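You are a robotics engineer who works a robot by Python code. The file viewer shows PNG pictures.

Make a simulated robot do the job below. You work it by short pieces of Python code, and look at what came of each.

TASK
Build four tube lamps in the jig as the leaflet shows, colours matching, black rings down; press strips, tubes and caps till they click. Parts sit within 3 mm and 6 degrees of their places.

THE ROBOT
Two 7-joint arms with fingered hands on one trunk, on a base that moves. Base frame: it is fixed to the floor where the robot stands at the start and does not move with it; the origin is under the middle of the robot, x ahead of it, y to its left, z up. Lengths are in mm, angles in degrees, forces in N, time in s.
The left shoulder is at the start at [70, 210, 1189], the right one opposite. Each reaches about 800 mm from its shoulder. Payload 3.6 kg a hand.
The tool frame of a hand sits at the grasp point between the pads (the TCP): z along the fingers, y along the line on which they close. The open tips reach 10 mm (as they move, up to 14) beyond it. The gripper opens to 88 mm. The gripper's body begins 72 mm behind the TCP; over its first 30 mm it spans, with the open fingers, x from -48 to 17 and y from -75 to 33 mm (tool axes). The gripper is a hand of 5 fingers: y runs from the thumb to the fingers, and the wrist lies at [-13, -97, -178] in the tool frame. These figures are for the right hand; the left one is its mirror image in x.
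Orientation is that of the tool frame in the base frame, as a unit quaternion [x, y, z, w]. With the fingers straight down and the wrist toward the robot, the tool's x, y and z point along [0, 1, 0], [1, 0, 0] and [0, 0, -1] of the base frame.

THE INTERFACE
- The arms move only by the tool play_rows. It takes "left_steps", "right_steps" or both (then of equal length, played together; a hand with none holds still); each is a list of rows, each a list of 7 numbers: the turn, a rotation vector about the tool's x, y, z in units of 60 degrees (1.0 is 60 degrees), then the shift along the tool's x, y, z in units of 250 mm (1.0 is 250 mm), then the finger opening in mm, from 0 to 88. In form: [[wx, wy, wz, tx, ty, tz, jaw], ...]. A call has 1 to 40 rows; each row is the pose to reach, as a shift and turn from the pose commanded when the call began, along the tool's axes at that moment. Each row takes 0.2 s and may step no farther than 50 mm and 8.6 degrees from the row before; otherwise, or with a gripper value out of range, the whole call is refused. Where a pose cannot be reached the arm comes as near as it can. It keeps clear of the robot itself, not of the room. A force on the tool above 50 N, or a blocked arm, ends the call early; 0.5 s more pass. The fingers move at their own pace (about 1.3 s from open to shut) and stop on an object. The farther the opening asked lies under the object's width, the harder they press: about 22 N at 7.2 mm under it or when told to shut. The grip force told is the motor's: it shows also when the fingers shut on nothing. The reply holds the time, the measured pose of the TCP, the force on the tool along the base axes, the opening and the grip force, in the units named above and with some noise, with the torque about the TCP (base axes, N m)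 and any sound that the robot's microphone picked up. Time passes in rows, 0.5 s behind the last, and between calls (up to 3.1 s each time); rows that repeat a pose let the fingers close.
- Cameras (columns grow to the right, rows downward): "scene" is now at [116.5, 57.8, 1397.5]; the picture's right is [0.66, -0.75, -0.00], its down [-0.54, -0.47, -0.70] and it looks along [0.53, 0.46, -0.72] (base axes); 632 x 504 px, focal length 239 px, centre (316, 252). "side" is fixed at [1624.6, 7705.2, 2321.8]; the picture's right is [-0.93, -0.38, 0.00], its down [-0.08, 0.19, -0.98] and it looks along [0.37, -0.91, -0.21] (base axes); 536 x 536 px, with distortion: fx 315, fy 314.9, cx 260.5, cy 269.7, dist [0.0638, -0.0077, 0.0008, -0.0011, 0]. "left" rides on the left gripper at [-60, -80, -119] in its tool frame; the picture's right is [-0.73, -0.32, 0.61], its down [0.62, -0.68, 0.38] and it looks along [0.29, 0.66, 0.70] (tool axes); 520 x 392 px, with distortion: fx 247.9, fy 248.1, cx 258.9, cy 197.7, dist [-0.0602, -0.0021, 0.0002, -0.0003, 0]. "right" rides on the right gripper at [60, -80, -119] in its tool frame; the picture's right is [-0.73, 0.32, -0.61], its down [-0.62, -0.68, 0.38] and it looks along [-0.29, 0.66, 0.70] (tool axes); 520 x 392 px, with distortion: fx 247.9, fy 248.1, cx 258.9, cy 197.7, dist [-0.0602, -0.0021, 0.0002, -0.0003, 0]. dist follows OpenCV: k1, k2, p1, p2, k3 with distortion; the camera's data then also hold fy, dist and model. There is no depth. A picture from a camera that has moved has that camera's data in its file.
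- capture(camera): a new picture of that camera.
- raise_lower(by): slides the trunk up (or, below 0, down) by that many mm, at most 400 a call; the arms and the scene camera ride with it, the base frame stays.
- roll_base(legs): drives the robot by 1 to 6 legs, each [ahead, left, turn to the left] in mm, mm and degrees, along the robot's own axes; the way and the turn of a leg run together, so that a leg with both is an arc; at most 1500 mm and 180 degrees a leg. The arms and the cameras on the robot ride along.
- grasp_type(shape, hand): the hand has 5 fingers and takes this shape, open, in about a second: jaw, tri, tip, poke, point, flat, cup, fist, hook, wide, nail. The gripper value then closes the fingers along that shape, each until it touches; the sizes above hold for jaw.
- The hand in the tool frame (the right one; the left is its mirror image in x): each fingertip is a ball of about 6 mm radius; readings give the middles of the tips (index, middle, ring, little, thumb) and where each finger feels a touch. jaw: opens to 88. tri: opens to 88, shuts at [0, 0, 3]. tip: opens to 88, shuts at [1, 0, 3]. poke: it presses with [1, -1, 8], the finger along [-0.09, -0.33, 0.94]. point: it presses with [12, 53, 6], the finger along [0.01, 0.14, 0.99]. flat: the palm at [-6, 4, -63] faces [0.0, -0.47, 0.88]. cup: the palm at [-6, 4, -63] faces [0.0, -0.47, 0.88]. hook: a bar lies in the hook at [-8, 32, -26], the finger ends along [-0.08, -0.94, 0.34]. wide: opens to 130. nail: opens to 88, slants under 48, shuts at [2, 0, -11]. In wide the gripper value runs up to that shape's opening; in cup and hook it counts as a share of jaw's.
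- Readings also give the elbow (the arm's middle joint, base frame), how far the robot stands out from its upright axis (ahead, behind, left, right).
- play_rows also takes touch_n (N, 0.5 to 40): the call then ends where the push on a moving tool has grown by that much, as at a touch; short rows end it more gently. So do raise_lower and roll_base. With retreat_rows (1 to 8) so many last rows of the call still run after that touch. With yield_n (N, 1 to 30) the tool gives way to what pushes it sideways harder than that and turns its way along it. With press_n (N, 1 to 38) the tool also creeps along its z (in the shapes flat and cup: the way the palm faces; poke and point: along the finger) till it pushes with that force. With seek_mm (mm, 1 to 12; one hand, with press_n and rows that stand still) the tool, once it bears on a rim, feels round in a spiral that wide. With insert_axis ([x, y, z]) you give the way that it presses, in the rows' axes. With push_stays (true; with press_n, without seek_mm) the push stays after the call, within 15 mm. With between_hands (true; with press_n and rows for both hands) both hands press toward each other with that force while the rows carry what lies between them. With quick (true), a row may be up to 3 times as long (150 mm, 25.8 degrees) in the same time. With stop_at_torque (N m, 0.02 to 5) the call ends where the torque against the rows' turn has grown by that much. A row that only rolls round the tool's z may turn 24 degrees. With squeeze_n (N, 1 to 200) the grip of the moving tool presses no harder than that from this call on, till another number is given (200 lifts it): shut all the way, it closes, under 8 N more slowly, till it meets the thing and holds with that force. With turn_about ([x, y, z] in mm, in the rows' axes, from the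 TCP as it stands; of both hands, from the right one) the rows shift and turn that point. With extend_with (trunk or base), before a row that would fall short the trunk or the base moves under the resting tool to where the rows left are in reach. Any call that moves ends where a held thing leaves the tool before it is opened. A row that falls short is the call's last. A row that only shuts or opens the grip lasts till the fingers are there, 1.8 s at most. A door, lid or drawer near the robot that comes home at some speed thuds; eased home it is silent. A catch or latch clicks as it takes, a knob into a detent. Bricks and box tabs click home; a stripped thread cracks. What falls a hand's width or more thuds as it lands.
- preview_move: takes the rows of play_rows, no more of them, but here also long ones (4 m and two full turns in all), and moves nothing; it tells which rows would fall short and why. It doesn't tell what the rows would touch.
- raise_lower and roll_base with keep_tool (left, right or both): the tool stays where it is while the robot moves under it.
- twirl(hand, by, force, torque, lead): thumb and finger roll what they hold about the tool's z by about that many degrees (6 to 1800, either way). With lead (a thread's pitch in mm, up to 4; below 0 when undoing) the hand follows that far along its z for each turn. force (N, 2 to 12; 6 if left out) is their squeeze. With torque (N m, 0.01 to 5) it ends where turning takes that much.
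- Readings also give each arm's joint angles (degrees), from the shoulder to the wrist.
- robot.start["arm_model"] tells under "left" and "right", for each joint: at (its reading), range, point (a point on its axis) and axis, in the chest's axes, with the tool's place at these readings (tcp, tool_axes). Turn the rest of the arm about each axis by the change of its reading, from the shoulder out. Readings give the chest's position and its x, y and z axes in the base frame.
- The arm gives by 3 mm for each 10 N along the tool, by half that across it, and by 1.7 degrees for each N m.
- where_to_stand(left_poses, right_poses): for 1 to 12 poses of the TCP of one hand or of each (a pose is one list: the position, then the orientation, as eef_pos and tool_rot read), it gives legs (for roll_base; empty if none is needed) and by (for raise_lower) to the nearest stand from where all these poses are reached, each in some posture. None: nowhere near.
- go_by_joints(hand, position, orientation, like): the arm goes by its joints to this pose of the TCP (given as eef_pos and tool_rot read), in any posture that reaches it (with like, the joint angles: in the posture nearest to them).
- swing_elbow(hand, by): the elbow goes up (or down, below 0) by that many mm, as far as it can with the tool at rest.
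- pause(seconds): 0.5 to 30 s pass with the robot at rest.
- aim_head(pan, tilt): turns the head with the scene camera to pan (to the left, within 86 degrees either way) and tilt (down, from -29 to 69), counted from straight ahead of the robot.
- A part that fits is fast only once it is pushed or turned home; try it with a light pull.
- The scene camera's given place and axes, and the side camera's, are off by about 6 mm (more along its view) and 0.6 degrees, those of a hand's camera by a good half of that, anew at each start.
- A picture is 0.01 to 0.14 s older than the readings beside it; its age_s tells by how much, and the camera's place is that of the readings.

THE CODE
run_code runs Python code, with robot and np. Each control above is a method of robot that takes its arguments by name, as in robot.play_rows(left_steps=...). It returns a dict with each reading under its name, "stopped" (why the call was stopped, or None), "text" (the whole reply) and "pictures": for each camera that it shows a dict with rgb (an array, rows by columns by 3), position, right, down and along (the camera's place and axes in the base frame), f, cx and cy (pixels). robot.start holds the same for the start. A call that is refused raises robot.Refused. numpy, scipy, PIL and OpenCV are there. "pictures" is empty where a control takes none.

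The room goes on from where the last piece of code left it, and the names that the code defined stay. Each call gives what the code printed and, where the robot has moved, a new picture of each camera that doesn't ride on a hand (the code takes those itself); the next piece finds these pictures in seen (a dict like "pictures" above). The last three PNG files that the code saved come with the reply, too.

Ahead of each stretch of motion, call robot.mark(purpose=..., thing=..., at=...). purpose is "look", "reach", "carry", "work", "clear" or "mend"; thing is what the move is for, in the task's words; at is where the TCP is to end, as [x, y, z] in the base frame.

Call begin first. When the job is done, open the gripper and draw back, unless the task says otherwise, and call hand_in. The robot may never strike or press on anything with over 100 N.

Request:
begin()

```text
The code runs in /workdir/runs/start0.
time: 0.0
left_eef_pos: [383.2, 420.7, 1113.6]
left_tool_rot: [0.707, 0.707, -0.001, 0.0]
left_wrist_force: [-0.9, -0.1, -0.3]
left_wrist_torque: [0.0, -0.01, 0.01]
left_opening: 87.6
left_grip_force: 0.1
left_shape: jaw
left_fingertips: [[-4.8, 49.4, 1.6], [8.9, 50.0, 2.6], [22.7, 49.8, -0.3], [36.2, 48.0, -15.9], [0.4, -49.5, 0.7]]
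left_joint angles: [40.6, 120.1, -35.4, 125.7, 101.1, -49.0, 20.9]
left_elbow: [-3.2, 482.8, 1309.5]
right_eef_pos: [442.4, 8.4, 1100.8]
right_tool_rot: [0.708, 0.706, 0.0, 0.0]
right_wrist_force: [0.4, -0.5, 0.2]
right_wrist_torque: [-0.01, -0.05, 0.03]
right_opening: 87.5
right_grip_force: 0.1
right_shape: jaw
right_fingertips: [[5.3, 49.1, 2.0], [-9.6, 50.1, 3.6], [-23.3, 50.1, -0.1], [-35.8, 48.2, -16.5], [0.5, -50.6, 1.9]]
right_joint angles: [120.5, 20.9, -101.8, 119.2, 77.6, -80.8, 100.1]
right_elbow: [328.3, -295.5, 1333.9]
trunk travel left (down, up): [-725.0, 215.0]
robot x, y, heading: [-4.7, -1.2, 0.1]
stands out: [506.0, 267.0, 557.0, 351.0]
chest position: [2.8, 1.1, 1188.7]
chest axes: [[1.0, 0.0, -0.0018], [0.0, 1.0, -0.0014], [0.0018, 0.0014, 1.0]]
head pan, tilt: [41.1, 45.6]
at 0 s; pictures: scene, side
```

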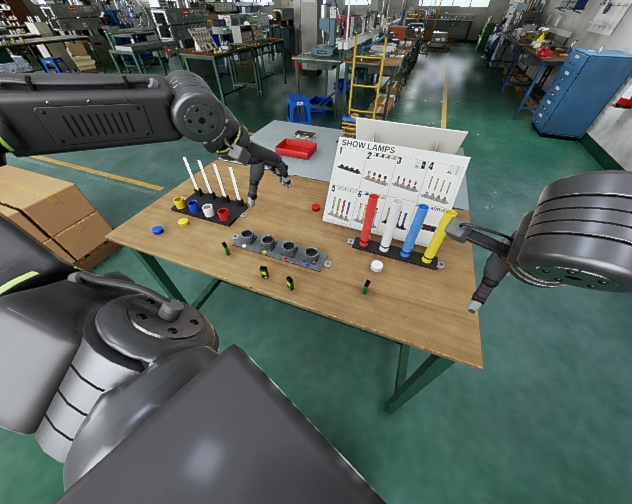

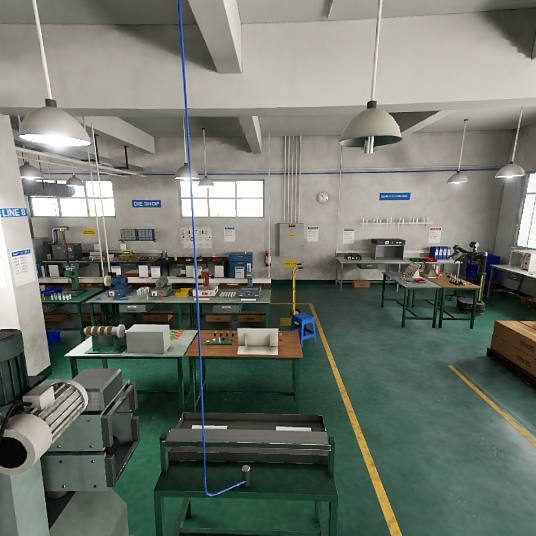

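```python
import numpy as np, cv2
from PIL import Image
print(robot.start.keys())
for k,v in robot.start['pictures'].items():
    print(k,{a:b for a,b in v.items() if a!='rgb'})
print(robot.start['arm_model'])
def save(rgb,name,scale=1,crop=None):
    im=Image.fromarray(np.asarray(rgb).astype(np.uint8))
    if crop: im=im.crop(crop)
    im=im.resize((int(im.width*scale),int(im.height*scale)),Image.LANCZOS)
    im.save(name)
s=robot.start['pictures']['scene']
save(s['rgb'],'s0.png',3.6,(130,110,500,330))
L=robot.capture(camera='left'); R=robot.capture(camera='right')
print(L.keys()); print(L['text'])
save(L['pictures']['left']['rgb'],'l0.png',2)
save(R['pictures']['right']['rgb'],'r0.png',2)
```

```text
dict_keys(['stopped', 'text', 'time', 'left_eef_pos', 'left_tool_rot', 'left_wrist_force', 'left_wrist_torque', 'left_opening', 'left_grip_force', 'left_shape', 'left_fingertips', 'left_joint angles', 'left_elbow', 'right_eef_pos', 'right_tool_rot', 'right_wrist_force', 'right_wrist_torque', 'right_opening', 'right_grip_force', 'right_shape', 'right_fingertips', 'right_joint angles', 'right_elbow', 'trunk travel left (down, up)', 'robot x, y, heading', 'stands out', 'chest position', 'chest axes', 'head pan, tilt', 'pictures', 'arm_model'])
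scene {'position': array([ 116.5,   57.8, 1397.5]), 'right': array([ 6.574e-01, -7.536e-01, -1.000e-04]), 'down': array([-0.54  , -0.471 , -0.6976]), 'along': array([ 0.5256,  0.4586, -0.7165]), 'f': 238.9, 'cx': 316.0, 'cy': 252.0, 'age_s': 0.029}
right {'position': array([ 362.1,   68.5, 1219.1]), 'right': array([ 0.3235, -0.726 ,  0.6067]), 'down': array([-0.6814, -0.6237, -0.383 ]), 'along': array([ 0.6565, -0.2895, -0.6965]), 'f': 247.9, 'cx': 258.9, 'cy': 197.7, 'fy': 248.1, 'dist': array([-0.0602, -0.0021,  0.0002, -0.0003,  0.    ]), 'model': 'radial', 'age_s': 0.028}
left {'position': array([ 304.1,  361.5, 1232.8]), 'right': array([-0.323 , -0.7268, -0.6062]), 'down': array([-0.6821,  0.6228, -0.3832]), 'along': array([ 0.656 ,  0.2897, -0.6969]), 'f': 247.9, 'cx': 258.9, 'cy': 197.7, 'fy': 248.1, 'dist': array([-0.0602, -0.0021,  0.0002, -0.0003,  0.    ]), 'model': 'radial', 'age_s': 0.019}
side {'position': array([1624.6, 7705.2, 2321.8]), 'right': array([-0.9259, -0.3777,  0.    ]), 'down': array([-0.0792,  0.1942, -0.9778]), 'along': array([ 0.3693, -0.9054, -0.2097]), 'f': 315.0, 'cx': 260.5, 'cy': 269.7, 'fy': 314.9, 'dist': array([ 0.0638, -0.0077,  0.0008, -0.0011,  0.    ]), 'model': 'radial', 'age_s': 0.017}
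{'left': {'at': [40.63, 120.14, -35.35, 125.7, 101.1, -48.96, 20.86], 'range': [[-66.0, 170.0], [-23.0, 147.0], [-147.0, 147.0], [2.0, 144.0], [-164.0, 164.0], [-81.0, 81.0], [-172.0, 172.0]], 'point': [[67.8, 140.7, 0.5], [67.8, 208.6, 0.6], [37.7, 288.2, 35.7], [-5.2, 482.2, 122.1], [92.4, 482.6, 124.6], [282.2, 429.4, 105.2], [315.4, 429.5, 61.3]], 'axis': [[0.0, -1.0, -0.0014], [0.7577, -0.0009, 0.6525], [0.3277, -0.8643, -0.3817], [0.0218, 0.4108, -0.9115], [-0.9583, 0.2685, 0.0981], [-0.2839, -0.9341, -0.2165], [-0.6039, -0.0012, 0.797]], 'slides': [False, False, False, False, False, False, False], 'tcp': [379.5, 417.1, -72.4], 'tool_axes': [[0.0001, 1.0, 0.0016], [1.0, -0.0001, 0.0026], [0.0026, 0.0016, -1.0]]}, 'right': {'at': [120.47, 20.89, -101.77, 119.23, 77.58, -80.84, 100.1], 'range': [[-66.0, 170.0], [-23.0, 147.0], [-147.0, 147.0], [2.0, 144.0], [-164.0, 164.0], [-81.0, 81.0], [-172.0, 172.0]], 'point': [[67.8, -144.0, 0.1], [67.8, -211.9, 0.0], [141.9, -244.8, 43.7], [326.4, -294.9, 145.7], [348.8, -200.3, 136.4], [340.9, -7.7, 91.1], [374.2, -7.7, 47.3]], 'axis': [[0.0, -1.0, -0.0014], [0.5086, 0.0012, -0.861], [0.8044, -0.3572, 0.4747], [-0.4353, 0.1894, 0.8802], [-0.04, 0.9726, -0.2291], [0.7848, 0.1725, 0.5953], [0.6042, 0.0008, -0.7968]], 'slides': [False, False, False, False, False, False, False], 'tcp': [438.4, 5.1, -86.4], 'tool_axes': [[0.0019, 1.0, 0.0025], [1.0, -0.0019, 0.003], [0.003, 0.0025, -1.0]]}}
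dict_keys(['stopped', 'text', 'taken', 'pictures'])
taken
at 0 s; pictures: s0.png, l0.png, r0.png
```

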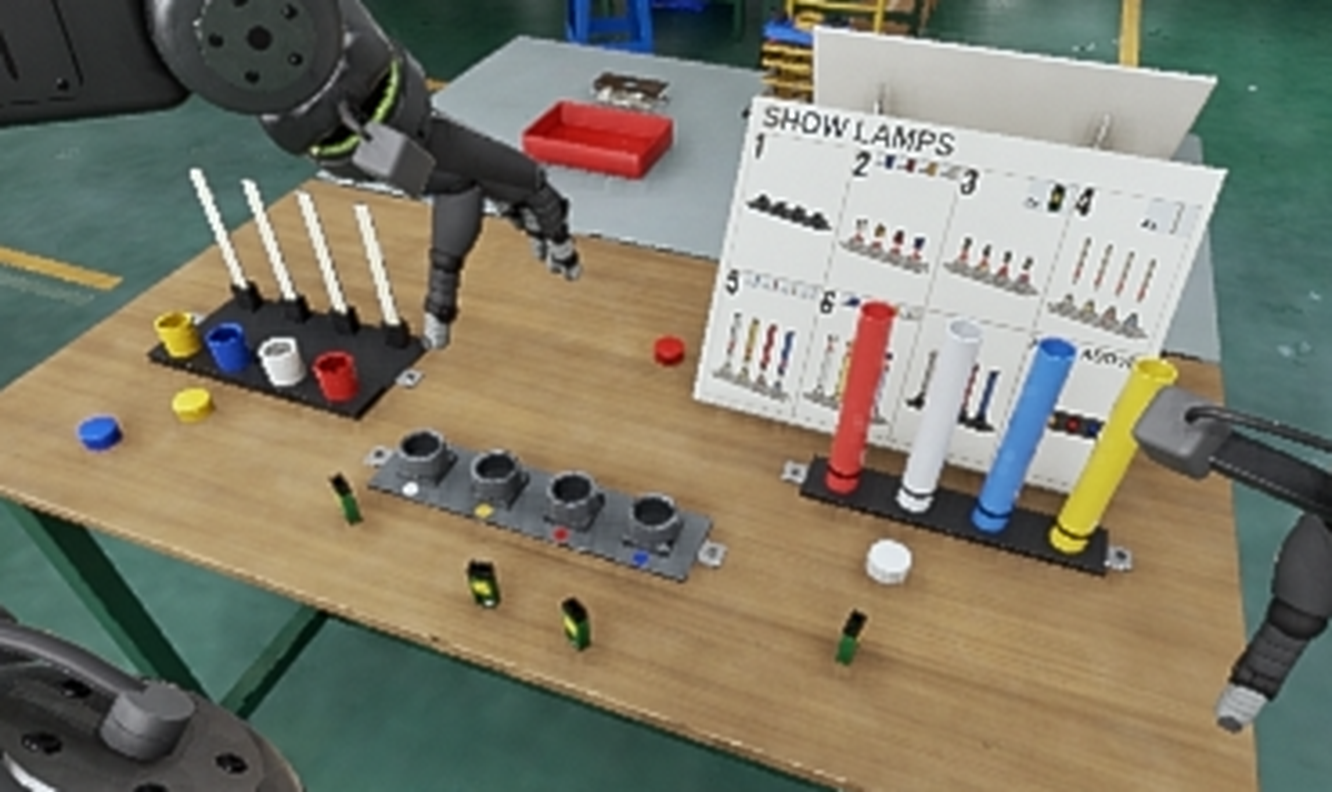

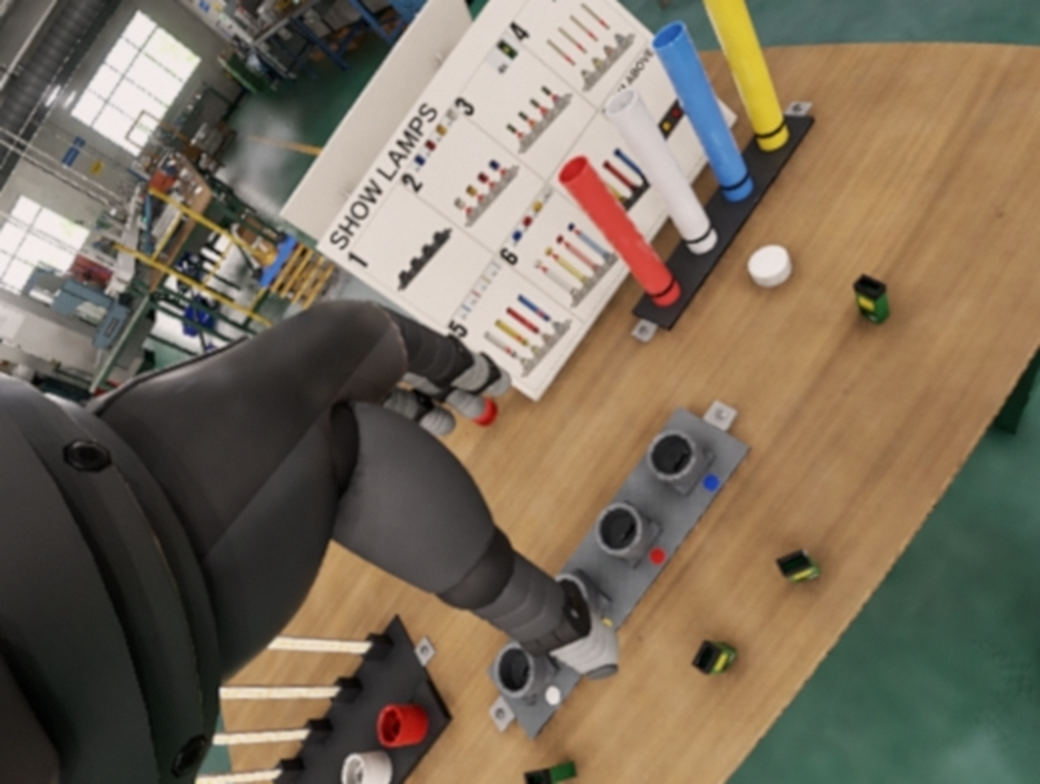

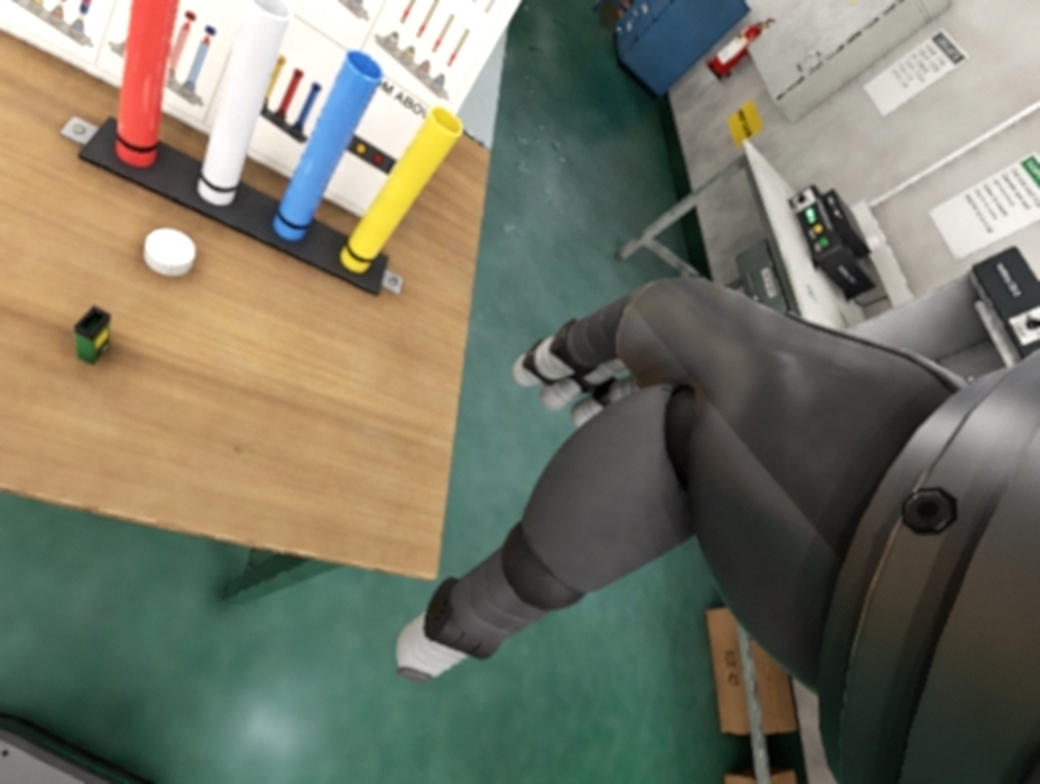

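```python
S0=robot.start['pictures']['scene']; L0=L['pictures']['left']; R0=R['pictures']['right']
def K_of(c):
    return np.array([[c['f'],0,c['cx']],[0,c.get('fy',c['f']),c['cy']],[0,0,1.]]), np.array(c.get('dist',np.zeros(5)),float)
def Rc(c):
    M=np.array([c['right'],c['down'],c['along']],float).T
    U,_,Vt=np.linalg.svd(M); return U@Vt
def ray(c,uv):
    K,d=K_of(c)
    p=cv2.undistortPointsIter(np.array(uv,float).reshape(-1,1,2),K,d,None,None,(3,50,1e-9)).reshape(-1,2)
    v=np.c_[p,np.ones(len(p))]@Rc(c).T
    v/=np.linalg.norm(v,axis=1)[:,None]
    return v if np.ndim(uv)>1 else v[0]
def proj(c,P):
    K,d=K_of(c)
    Q=(np.array(P,float).reshape(-1,3)-c['position'])@Rc(c)
    uv=cv2.projectPoints(Q.reshape(-1,1,3),np.zeros(3),np.zeros(3),K,d)[0].reshape(-1,2)
    return uv if np.ndim(P)>1 else uv[0]
def onz(c,uv,z):
    v=ray(c,uv); 
    if v.ndim==1: return c['position']+v*(z-c['position'][2])/v[2]
    return c['position']+v*((z-c['position'][2])/v[:,2])[:,None]
def tri(*obs):
    A=np.zeros((3,3));b=np.zeros(3)
    for c,uv in obs:
        v=ray(c,uv);M=np.eye(3)-np.outer(v,v);A+=M;b+=M@c['position']
    P=np.linalg.solve(A,b)
    return P,[np.round(proj(c,P)-np.array(uv),1) for c,uv in obs]
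np.set_printoptions(precision=2,suppress=True,linewidth=160)
def sp(x,y): return (130+x/3.6-.5,110+y/3.6-.5)
def h(x,y): return (x/2-.5,y/2-.5)
print('blue dot',tri((S0,sp(641,559)),(L0,h(711,483))))
print('red dot',tri((S0,sp(561,535)),(L0,h(657,556))))
print('white dot',tri((S0,sp(411,489)),(L0,h(553,695))))
print('screwR',tri((S0,sp(712,553)),(L0,h(720,415))))
print('screwL',tri((S0,sp(379,456)),(L0,h(502,713))))
print('rackscrewL',tri((S0,sp(795,471)),(L0,h(644,329)),(R0,h(78,130))))
print('rackscrewR',tri((S0,sp(1119,558)),(L0,h(799,109)),(R0,h(393,282))))
print('white cap',tri((S0,sp(889,556)),(L0,h(769,263)),(R0,h(170,247))))
print('red tube top',tri((S0,sp(878,312)),(L0,h(574,169))))
print('blue tube top',tri((S0,sp(1056,349)),(L0,h(669,36)),(R0,h(363,67))))
save(S0['rgb'],'a.png',8,(315,130,475,255))
save(L0['rgb'],'b.png',5,(150,0,380,210))
save(R0['rgb'],'c.png',5,(0,0,270,200))
```

```text
blue dot (array([472.69, 407.1 , 826.  ]), [array([-0.7,  0.4]), array([-0.4, -1.6])])
red dot (array([444.28, 476.99, 831.64]), [array([-0.5,  0.2]), array([-0.1, -1. ])])
white dot (array([386.65, 607.48, 848.75]), [array([ 0.5, -0. ]), array([-0.3,  1.1])])
screwR (array([521.53, 366.91, 820.89]), [array([-0.9,  0.7]), array([-0.8, -1.9])])
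screwL (array([391.78, 658.52, 855.21]), [array([1. , 0.1]), array([-0.7,  1.9])])
rackscrewL (array([653.27, 370.28, 817.12]), [array([-1. ,  2.5]), array([ 0.2, -1. ]), array([ 1.3, -5. ])])
rackscrewR (array([763.48,  90.9 , 806.98]), [array([-1.4,  1.9]), array([-0.6, -1.5]), array([ 1.2, -1.5])])
white cap (array([615.12, 242.68, 821.71]), [array([-1.1,  2.3]), array([-0.1, -1.7]), array([ 0.9, -3.5])])
red tube top (array([ 681.36,  329.32, 1003.72]), [array([-0.8,  2.1]), array([-2.8, -2.8])])
blue tube top (array([ 725.66,  199.9 , 1001.29]), [array([-2.1,  2.9]), array([-1.3, -1.7]), array([ 3.3, -2.4])])
at 0 s; pictures: a.png, b.png, c.png
```

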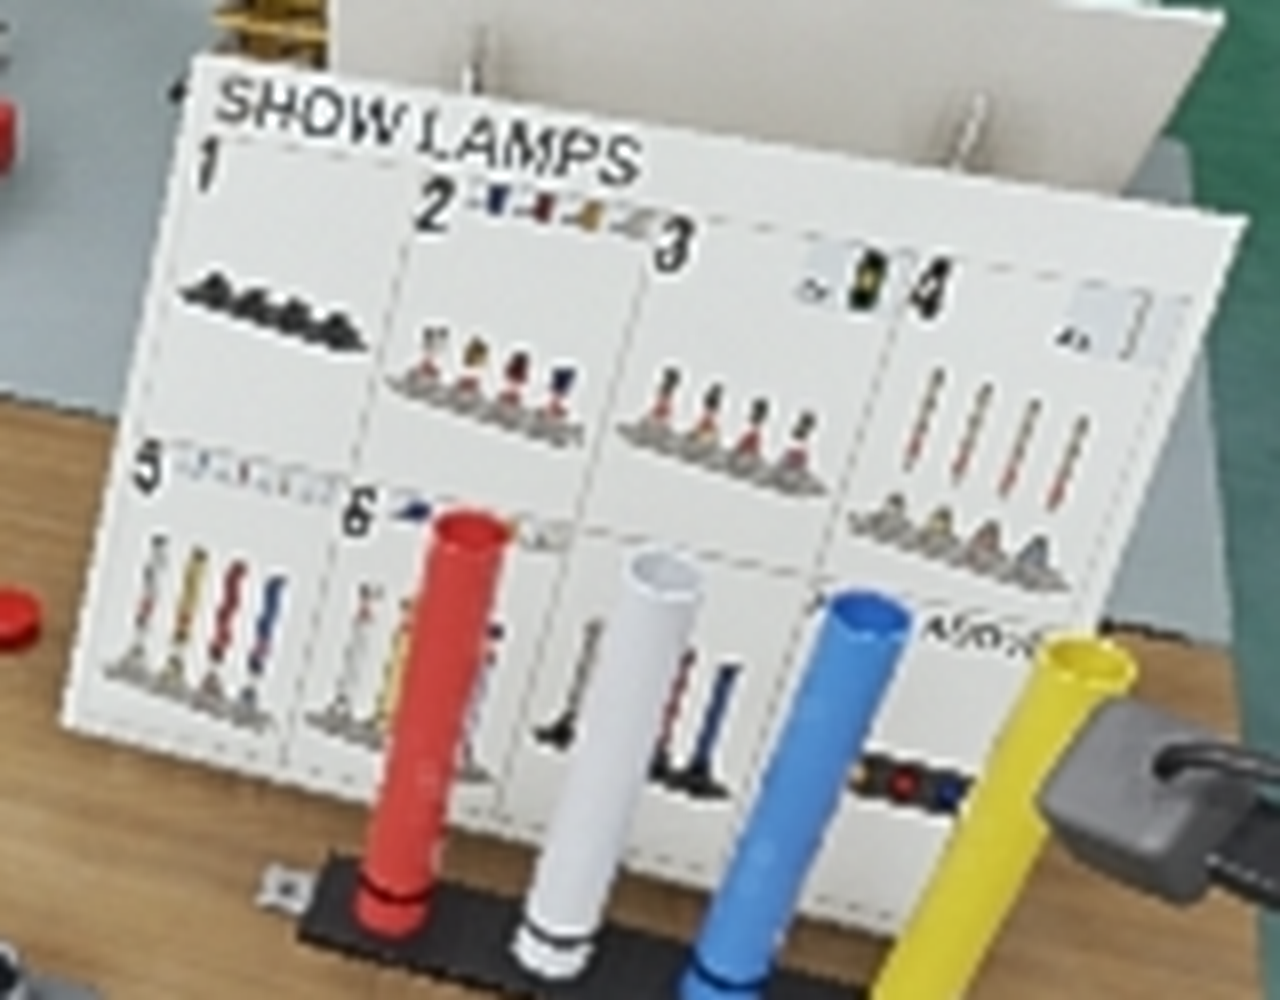

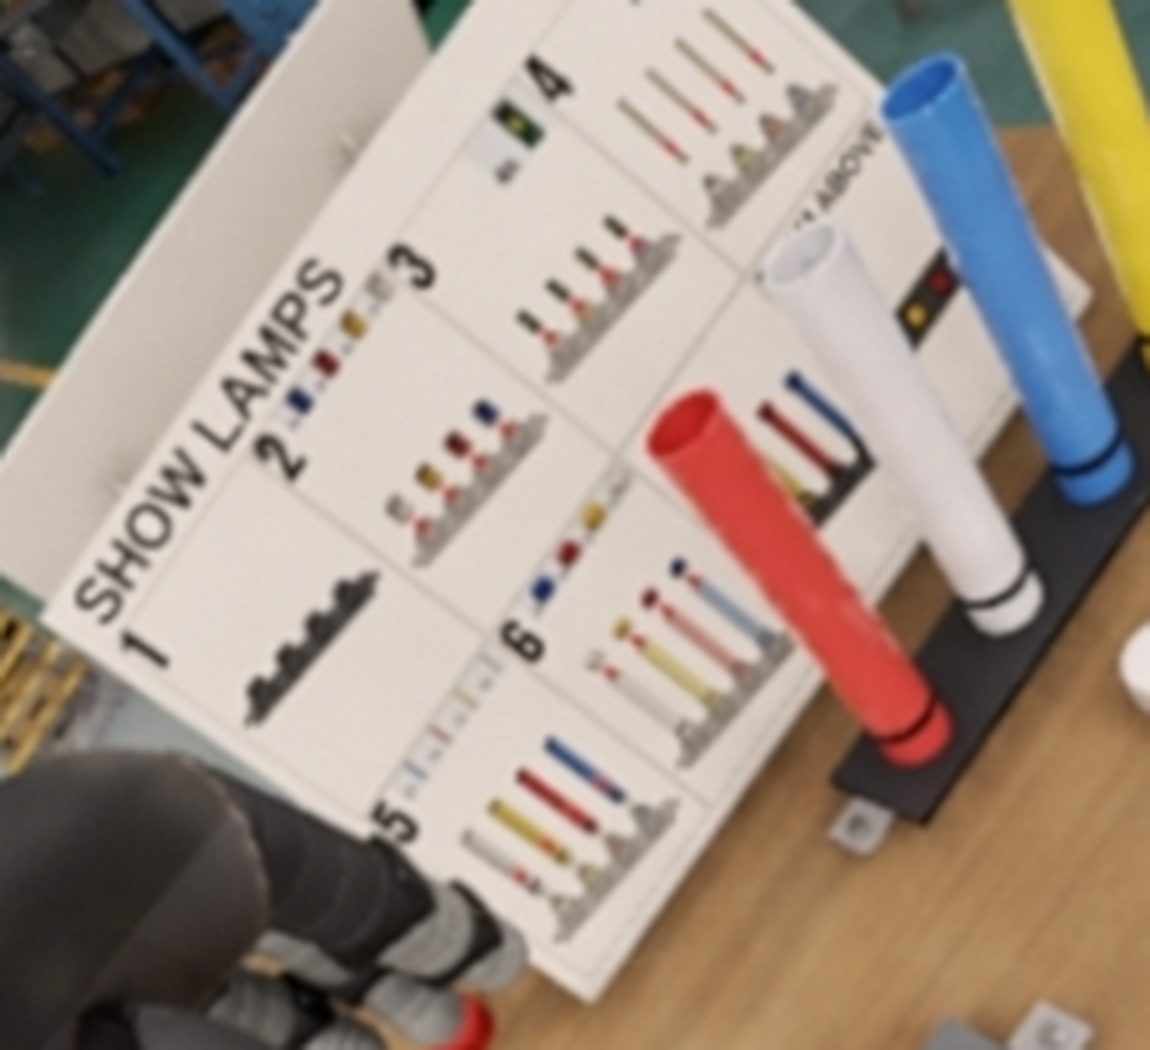

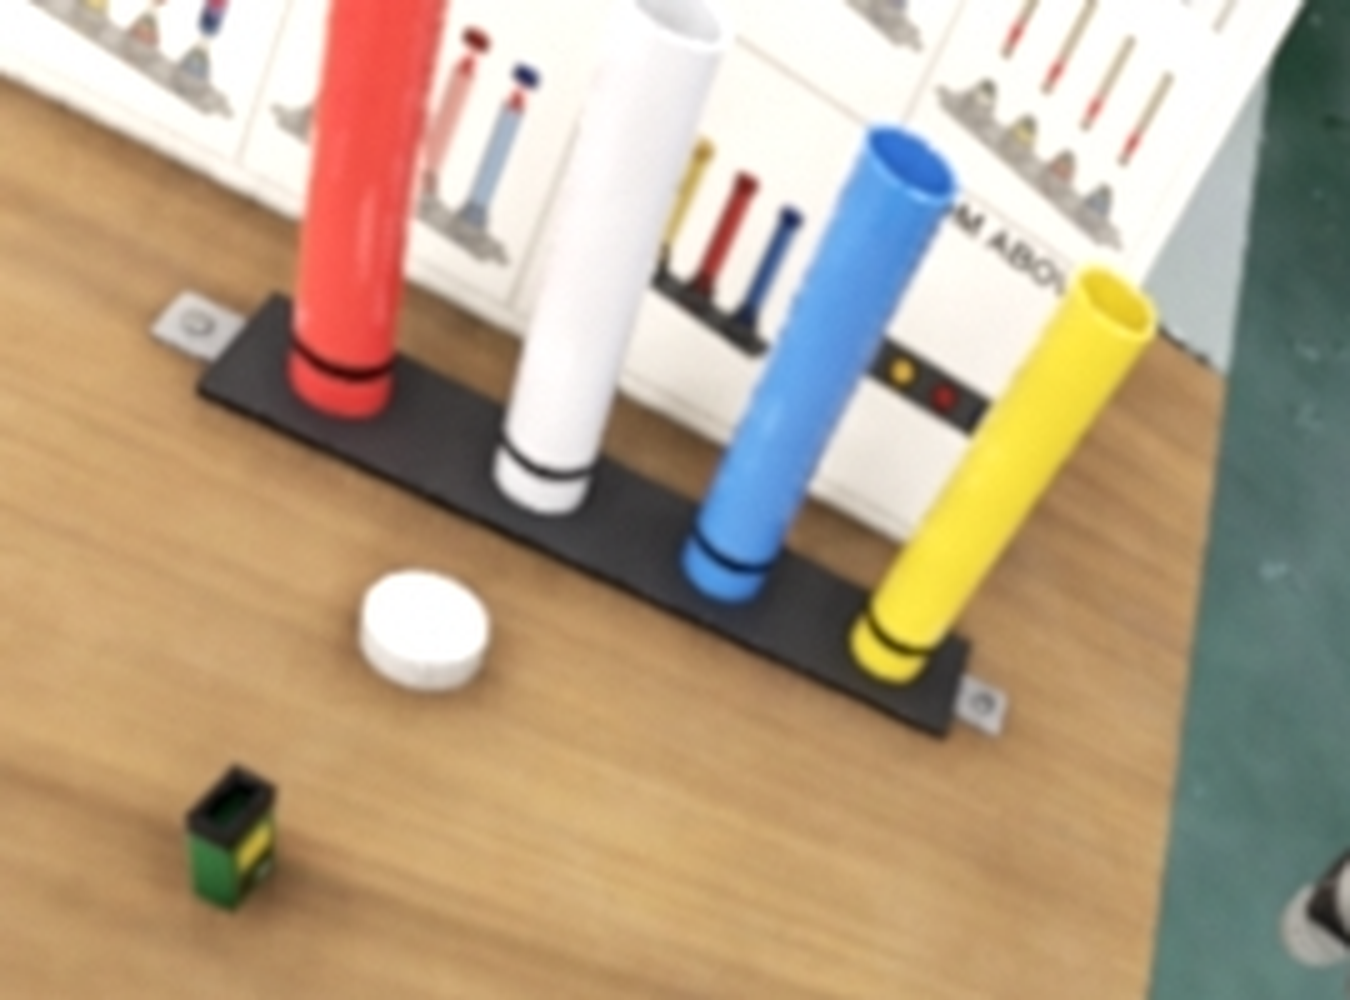

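```python
for z in (800,815,830):
    print('z',z)
    for n,p in dict(tFL=(105,236),tFR=(483,367),tBR=(470,211),tBL=(215,161)).items(): print(n,onz(S0,p,z))
    for n,p in dict(screwL=(379,456),screwR=(712,553),rackL=(795,471),rackR=(1119,558),cupscrew=(410,378)).items(): print(n,onz(S0,sp(*p),z))
    print('L: screwL',onz(L0,h(502,713),z),'screwR',onz(L0,h(720,415),z),'rackL',onz(L0,h(644,329),z),'rackR',onz(L0,h(799,109),z),'cups',onz(L0,h(425,651),z))
    print('R: rackL',onz(R0,h(78,130),z),'rackR',onz(R0,h(393,282),z),'corner',onz(R0,h(437,579),z))
save(S0['rgb'],'a.png',9,(140,145,280,265))
save(S0['rgb'],'b.png',9,(215,220,345,300))
save(L0['rgb'],'c.png',5,(170,190,450,392))
```

```text
z 800
tFL [  99.71 1088.89  800.  ]
tFR [ 528.25 -109.62  800.  ]
tBR [1159.66  111.54  800.  ]
tBL [ 717.47 1325.79  800.  ]
screwL [417.73 722.85 800.  ]
screwR [540.54 377.81 800.  ]
rackL [682.48 384.64 800.  ]
rackR [782.57  90.95 800.  ]
cupscrew [520.65 807.47 800.  ]
L: screwL [407.03 699.01 800.  ] screwR [528.48 368.34 800.  ] rackL [665.73 372.42 800.  ] rackR [765.97  89.04 800.  ] cups [504.68 780.36 800.  ]
R: rackL [655.7  375.49 800.  ] rackR [764.43  90.95 800.  ] corner [ 517.9  -110.01  800.  ]
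z 815
tFL [ 100.13 1063.01  815.  ]
tFR [ 517.91 -105.41  815.  ]
tBR [1133.47  110.19  815.  ]
tBL [ 702.38 1293.96  815.  ]
screwL [410.17 706.15 815.  ]
screwR [529.9  369.78 815.  ]
rackL [668.27 376.43 815.  ]
rackR [765.85  90.12 815.  ]
cupscrew [510.51 788.65 815.  ]
L: screwL [403.46 687.31 815.  ] screwR [520.7  368.11 815.  ] rackL [653.2  372.05 815.  ] rackR [749.96  98.48 815.  ] cups [497.73 765.84 815.  ]
R: rackL [645.19 364.5  815.  ] rackR [750.03  90.15 815.  ] corner [ 512.33 -103.62  815.  ]
z 830
tFL [ 100.55 1037.12  830.  ]
tFR [ 507.58 -101.21  830.  ]
tBR [1107.28  108.84  830.  ]
tBL [ 687.29 1262.12  830.  ]
screwL [402.6  689.46 830.  ]
screwR [519.25 361.75 830.  ]
rackL [654.06 368.23 830.  ]
rackR [749.13  89.29 830.  ]
cupscrew [500.36 769.83 830.  ]
L: screwL [399.9  675.61 830.  ] screwR [512.93 367.87 830.  ] rackL [640.67 371.67 830.  ] rackR [733.95 107.92 830.  ] cups [490.78 751.32 830.  ]
R: rackL [634.68 353.51 830.  ] rackR [735.63  89.34 830.  ] corner [506.75 -97.23 830.  ]
at 0 s; pictures: a.png, b.png, c.png
```

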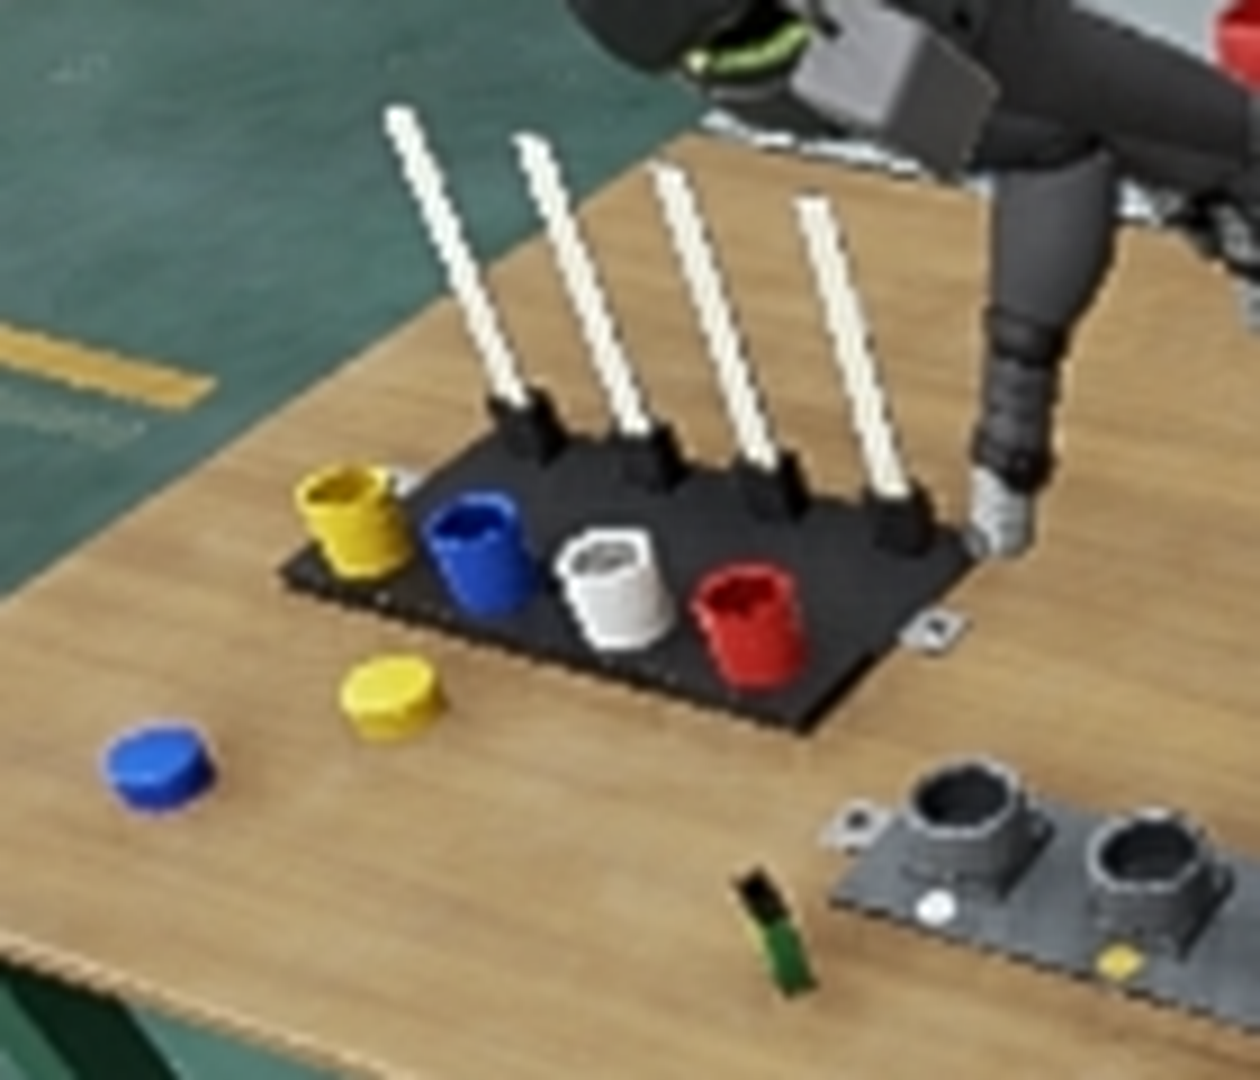

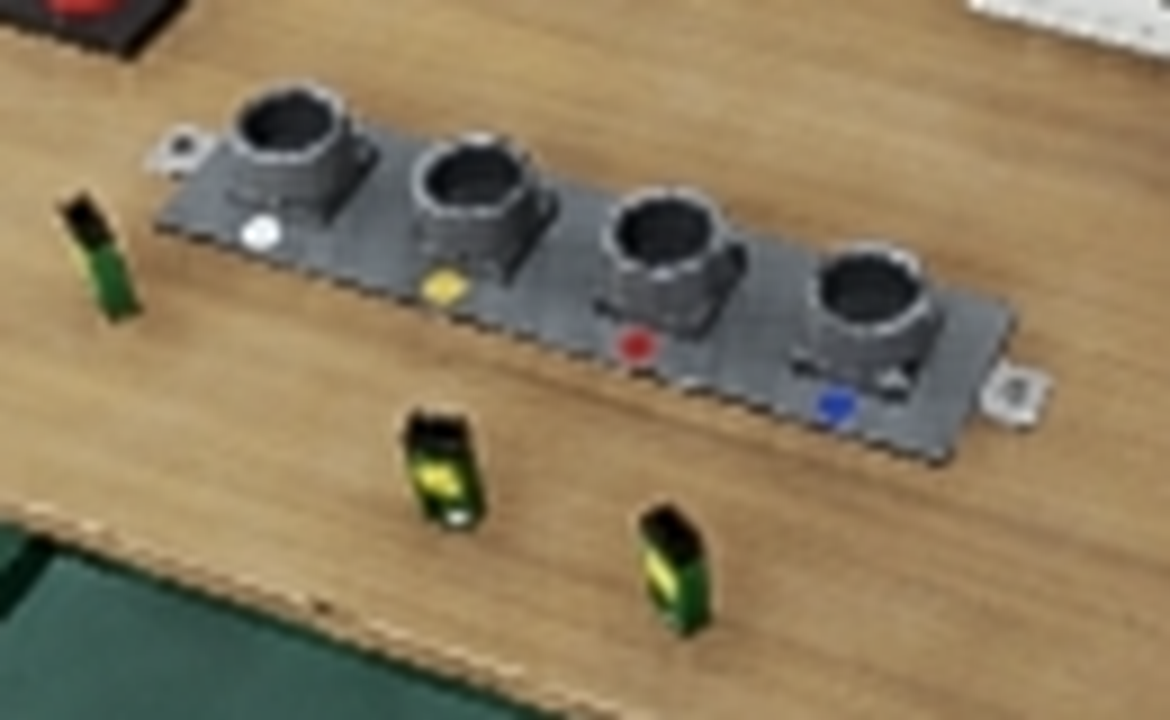

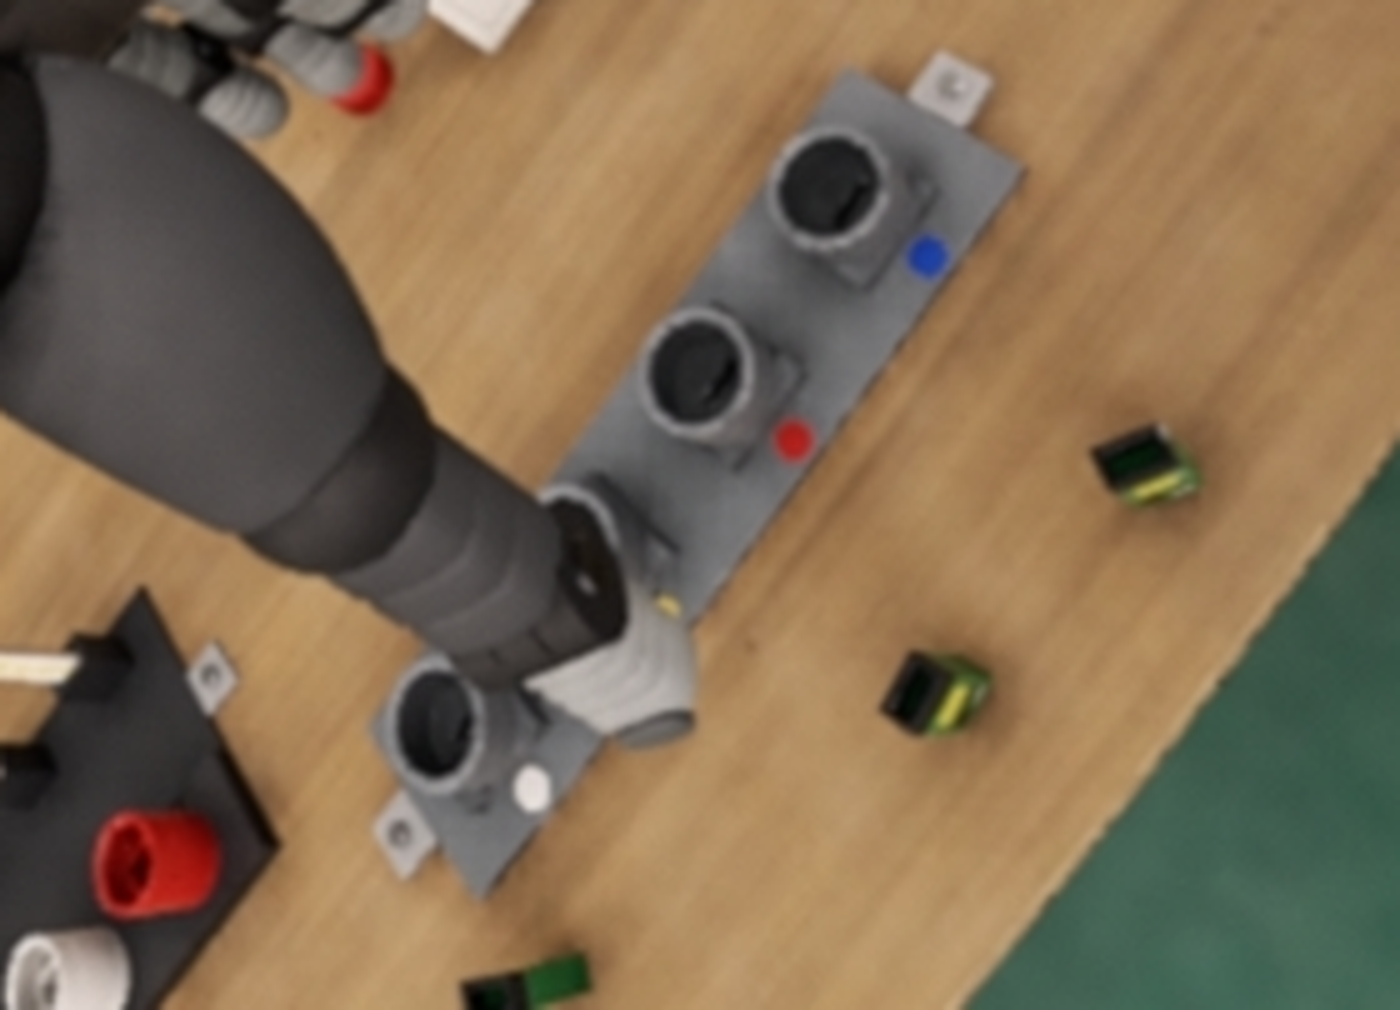

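```python
from scipy.spatial.transform import Rotation as Rot
TH=np.radians(19.9)
U=np.array([np.cos(TH),np.sin(TH),0]);V=np.array([-np.sin(TH),np.cos(TH),0]);Z=np.array([0,0,1.])
def uv(P): P=np.array(P); return np.stack([P@U,P@V,P@Z],-1)
def W(u,v,z): return u*U+v*V+z*Z
items=dict(cupY=((177,320),850),cupB=((226,334),850),cupW=((280,348),850),cupR=((335,362),850),
 st1=((245,288),835),st2=((292,299),835),st3=((342,311),835),st4=((394,324),835),
 nW=((422,443),840),nY=((496,465),840),nR=((572,487),840),nB=((655,510),840),
 capB=((99,428),815),capY=((193,399),815),capR=((669,346),815),capW=((889,556),815),
 d1=((338,483),835),d2=((481,568),835),d3=((573,606),835),d4=((857,617),835),
 tR=((878,312),990),tW=((964,331),990),tB=((1056,349),990),tY=((1155,371),990),
 tRb=((842,482),806),tYb=((1067,541),806),leafBL=((695,399),800))
for n,(p,z) in items.items(): print(n,uv(onz(S0,sp(*p),z)))
for n,p in dict(tFL=(105,236),tFR=(483,367)).items(): print(n,uv(onz(S0,p,800)))
# strip top height: vertical line above base
for b,t in (((394,324),(361,207)),((245,288),(195,173))):
    B=onz(S0,sp(*b),835); v=ray(S0,sp(*t)); s=np.linalg.norm((B-S0['position'])[:2])/np.linalg.norm(v[:2]); print(uv(S0['position']+s*v))
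for b,t in (((842,482),(878,312)),((1067,541),(1155,371))):
    B=onz(S0,sp(*b),806); v=ray(S0,sp(*t)); s=np.linalg.norm((B-S0['position'])[:2])/np.linalg.norm(v[:2]); print(uv(S0['position']+s*v))
def Rdown(yaw):
    a=TH+np.radians(yaw); y=np.array([np.cos(a),np.sin(a),0]); z=-Z; return np.array([np.cross(y,z),y,z]).T
def Q(R): return Rot.from_matrix(R).as_quat().tolist()
def pose(u,v,z,yaw=0): return W(u,v,z).tolist()+Q(Rdown(yaw))
r=robot.where_to_stand(left_poses=[pose(690,790,840),pose(690,620,840),pose(790,790,960),pose(790,790,1010),pose(620,230,840),pose(620,460,840),pose(560,790,810,20)],
   right_poses=[pose(750,-130,980,-20),pose(750,80,980),pose(620,460,1200,20),pose(620,230,1200),pose(620,460,1000,20)])
print(r['text'])
```

```text
cupY [708.44 842.32 850.  ]
cupB [706.24 770.91 850.  ]
cupW [706.11 697.2  850.  ]
cupR [706.37 625.3  850.  ]
st1 [809.53 838.81 835.  ]
st2 [809.97 769.04 835.  ]
st3 [809.88 696.9  835.  ]
st4 [808.88 623.91 835.  ]
nW [636.12 474.21 840.  ]
nY [634.31 390.65 840.  ]
nR [633.26 309.64 840.  ]
nB [633.38 226.27 840.  ]
capB [557.14 822.92 815.  ]
capY [631.18 766.4  815.  ]
capR [910.18 320.67 815.  ]
capW [678.39  17.39 815.  ]
d1 [562.74 520.82 835.  ]
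d2 [519.11 341.47 835.  ]
d3 [510.44 249.78 835.  ]
d4 [584.05  28.6  835.  ]
tR [786.9   80.14 990.  ]
tW [784.4   7.5 990. ]
tB [785.25 -65.76 990.  ]
tY [ 782.4  -140.58  990.  ]
tRb [767.56  80.33 806.  ]
tYb [ 765.25 -133.3   806.  ]
leafBL [846.16 264.66 800.  ]
tFL [464.39 989.93 800.  ]
tFR [ 459.4  -282.88  800.  ]
[808.   624.9  977.88]
[806.68 841.15 979.42]
[ 767.77   78.24 1001.85]
[ 764.53 -136.33 1001.15]
legs: [[150.0, 375.0, 0.0]]
by: 100.0
at 0 s; pictures: scene, side
```

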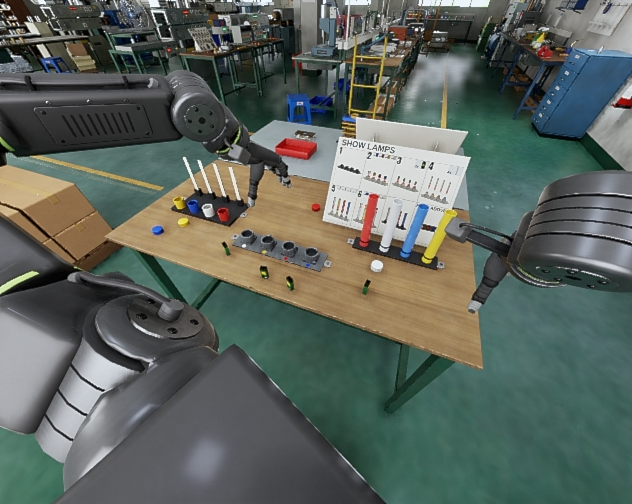

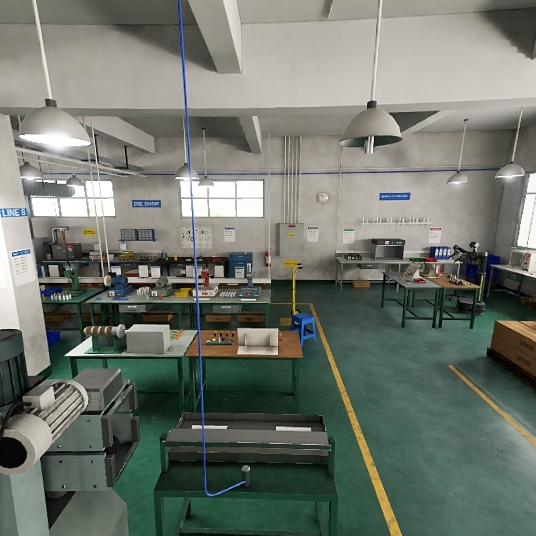

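```python
save(seen['side']['rgb'],'a.png',8,(390,225,520,340))
AM=robot.start['arm_model']
def fk(hand,q,all_=False):
    m=AM[hand]; T=np.eye(4); pts=[]; axs=[]
    for i in range(7):
        a=np.array(m['axis'][i],float); a/=np.linalg.norm(a); p=np.array(m['point'][i],float)
        pts.append(T[:3,:3]@p+T[:3,3]); axs.append(T[:3,:3]@a)
        R_=Rot.from_rotvec(a*np.radians(q[i]-m['at'][i])).as_matrix()
        Ti=np.eye(4);Ti[:3,:3]=R_;Ti[:3,3]=p-R_@p
        T=T@Ti
    P=T[:3,:3]@np.array(m['tcp'])+T[:3,3]; R_=T[:3,:3]@np.array(m['tool_axes']).T
    return (P,R_,np.array(pts),np.array(axs)) if all_ else (P,R_)
def ik(hand,P,R,q0,it=80,center=0.02):
    lo,hi=np.array(AM[hand]['range']).T; q=np.array(q0,float); mid=(lo+hi)/2; half=(hi-lo)/2
    for k in range(it):
        p,r,pts,axs=fk(hand,q,True)
        e=np.r_[(P-p)/200,Rot.from_matrix(R@r.T).as_rotvec()]
        J=np.vstack([np.cross(axs,p-pts).T/200,axs.T])
        Jp=J.T@np.linalg.inv(J@J.T+1e-3*np.eye(6))
        g=-((q-mid)/half)**7*center*10*(k<it-10)
        dq=Jp@e+(np.eye(7)-Jp@J)@g
        dq*=min(1,0.3/(np.abs(dq).max()+1e-9))
        q=np.clip(q+np.degrees(dq),lo,hi)
    p,r=fk(hand,q)
    return q,np.linalg.norm(P-p),np.degrees(Rot.from_matrix(R@r.T).magnitude()),np.min(np.minimum(q-lo,hi-q))
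def test(hand,u,v,z,R,stand,q0=None):
    su,sv,sz=stand
    Rb=np.array([U,V,Z]).T
    P=np.array([u-su,v-sv,z-sz]); q,ep,er,mg=ik(hand,P,Rb.T@R,q0 if q0 is not None else ([40,60,-35,90,60,-30,20]))
    return q,ep,er,mg
for hd in('left','right'):
    p=np.array(AM[hd]['point']); print(np.linalg.norm(p[3]-p[1]),np.linalg.norm(p[5]-p[3]))
for stand in ((130,380,1189),(180,380,1189),(180,380,1289)):
  print(stand)
  for hd,u,v,z,yaw in (('left',695,830,840,0),('left',795,830,960,0),('left',795,830,1030,0),('left',795,620,960,0),('left',622,226,840,0),('left',622,470,840,0),('left',622,226,1010,0),('left',622,470,1010,0),('left',548,815,810,0),('left',890,320,810,-10),('right',890,320,810,10),('right',755,-133,980,-20),('right',622,470,1200,20),('right',622,226,1200,0),('right',570,30,825,-60)):
    q,ep,er,mg=test(hd,u,v,z,Rdown(yaw),stand); print(hd,u,v,z,q.round(0),round(ep,1),round(er,1),round(mg))
```

```text
308.1366742210346 292.69815510180445
308.2068299048546 292.70334811887614
(130, 380, 1189)
left 695 830 840 [ 38.  63. -46.  77.  64. -44.  10.] 0.0 0.0 37
left 795 830 960 [ 71.  50. -62.  52.  73. -56.  -2.] 0.0 0.0 25
left 795 830 1030 [ 84.  52. -73.  53.  80. -60.  -0.] 0.0 0.0 21
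left 795 620 960 [ 78.  42. -81.  77.  58. -60.  41.] 0.0 0.0 21
left 622 226 840 [  78.  -10. -110.   75.   44.  -73.  101.] 0.0 0.0 8
left 622 470 840 [  74.   37. -104.  112.   30.  -71.   92.] 0.0 0.0 10
left 622 226 1010 [ 113.  -10. -114.   85.   77.  -68.  101.] 0.0 0.0 13
left 622 470 1010 [ 113.   36. -116.  121.   61.  -68.   94.] 0.0 0.0 13
left 548 815 810 [  3.  87. -40. 107.  41. -25.  50.] 0.0 0.0 37
left 890 320 810 [ 66. -12. -91.  19.  51. -39.  40.] 97.4 3.4 11
right 890 320 810 [ 68.  -7. -95.   7.  84. -33.  10.] 66.9 2.1 5
right 755 -133 980 [ 71.  60. -64.  63.  63. -60.  24.] 0.0 0.0 21
right 622 470 1200 [ 131.    8. -105.   90.   98.  -65.   63.] 0.0 0.0 16
right 622 226 1200 [ 140.   44. -115.  113.   93.  -72.   66.] 0.0 0.0 9
right 570 30 825 [  84.   62. -120.  115.   38.  -81.  130.] 2.8 0.8 0
(180, 380, 1189)
left 695 830 840 [ 26.  72. -42.  90.  62. -40.  18.] 0.0 0.0 41
left 795 830 960 [ 65.  62. -60.  71.  72. -56.   8.] 0.0 0.0 25
left 795 830 1030 [ 81.  64. -73.  72.  78. -61.   9.] 0.0 0.0 20
left 795 620 960 [ 80.  50. -86.  93.  56. -61.  50.] 0.0 0.0 20
left 622 226 840 [ 13. -23. -43.  86. -35. -81.  40.] 20.8 3.0 0
left 622 470 840 [  78.   38. -112.  122.   27.  -75.  102.] 0.0 0.0 6
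left 622 226 1010 [ 118.  -12. -114.   95.   79.  -68.  111.] 0.0 0.0 11
left 622 470 1010 [ 118.   36. -120.  132.   60.  -70.  103.] 0.0 0.0 11
left 548 815 810 [  6.  96. -54. 114.  15. -20.  79.] 0.0 0.0 30
left 890 320 810 [ 68.  -9. -92.  27.  51. -40.  44.] 39.4 1.3 14
right 890 320 810 [ 64.  -2. -60.  23.  41. -42.  19.] 0.0 0.0 21
right 755 -133 980 [ 64.  71. -60.  79.  63. -60.  30.] 0.0 0.0 21
right 622 470 1200 [ 136.   10. -104.  100.   99.  -65.   71.] 0.0 0.0 16
right 622 226 1200 [ 146.   48. -115.  123.   95.  -74.   71.] 0.0 0.0 7
right 570 30 825 [  80.   69. -119.  125.   33.  -81.  133.] 17.6 5.0 0
(180, 380, 1289)
left 695 830 840 [ 23.  61. -45.  75.  59. -30.  12.] 0.0 0.0 51
left 795 830 960 [ 50.  55. -52.  64.  67. -47.   3.] 0.0 0.0 34
left 795 830 1030 [ 59.  60. -57.  70.  70. -54.   7.] 0.0 0.0 27
left 795 620 960 [ 56.  45. -67.  86.  42. -58.  45.] 0.0 0.0 23
left 622 226 840 [ 24. -14. -60.  70. -19. -76.  64.] 0.0 0.0 5
left 622 470 840 [ 12.  25. -48. 107.  -3. -73.  53.] 0.0 0.0 8
left 622 226 1010 [ 100.  -13. -118.   92.   62.  -72.  116.] 0.0 0.0 9
left 622 470 1010 [  98.   36. -120.  128.   40.  -73.  107.] 0.0 0.0 8
left 548 815 810 [-12.  76. -35.  98.  15. -18.  64.] 0.0 0.0 46
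left 890 320 810 [  61.   -9. -119.   22.   57.  -27.   63.] 92.5 3.6 14
right 890 320 810 [  63.   -1. -122.   21.   87.  -20.   34.] 55.5 1.4 19
right 755 -133 980 [ 44.  64. -46.  73.  55. -52.  29.] 0.0 0.0 29
right 622 470 1200 [ 125.    9. -108.  109.   82.  -62.   85.] 0.0 0.0 19
right 622 226 1200 [ 132.   51. -117.  132.   76.  -71.   83.] 0.0 0.0 10
right 570 30 825 [ -8.  -6.  16. 109. -29. -72.  45.] 0.0 0.0 9
at 0 s; pictures: a.png
```

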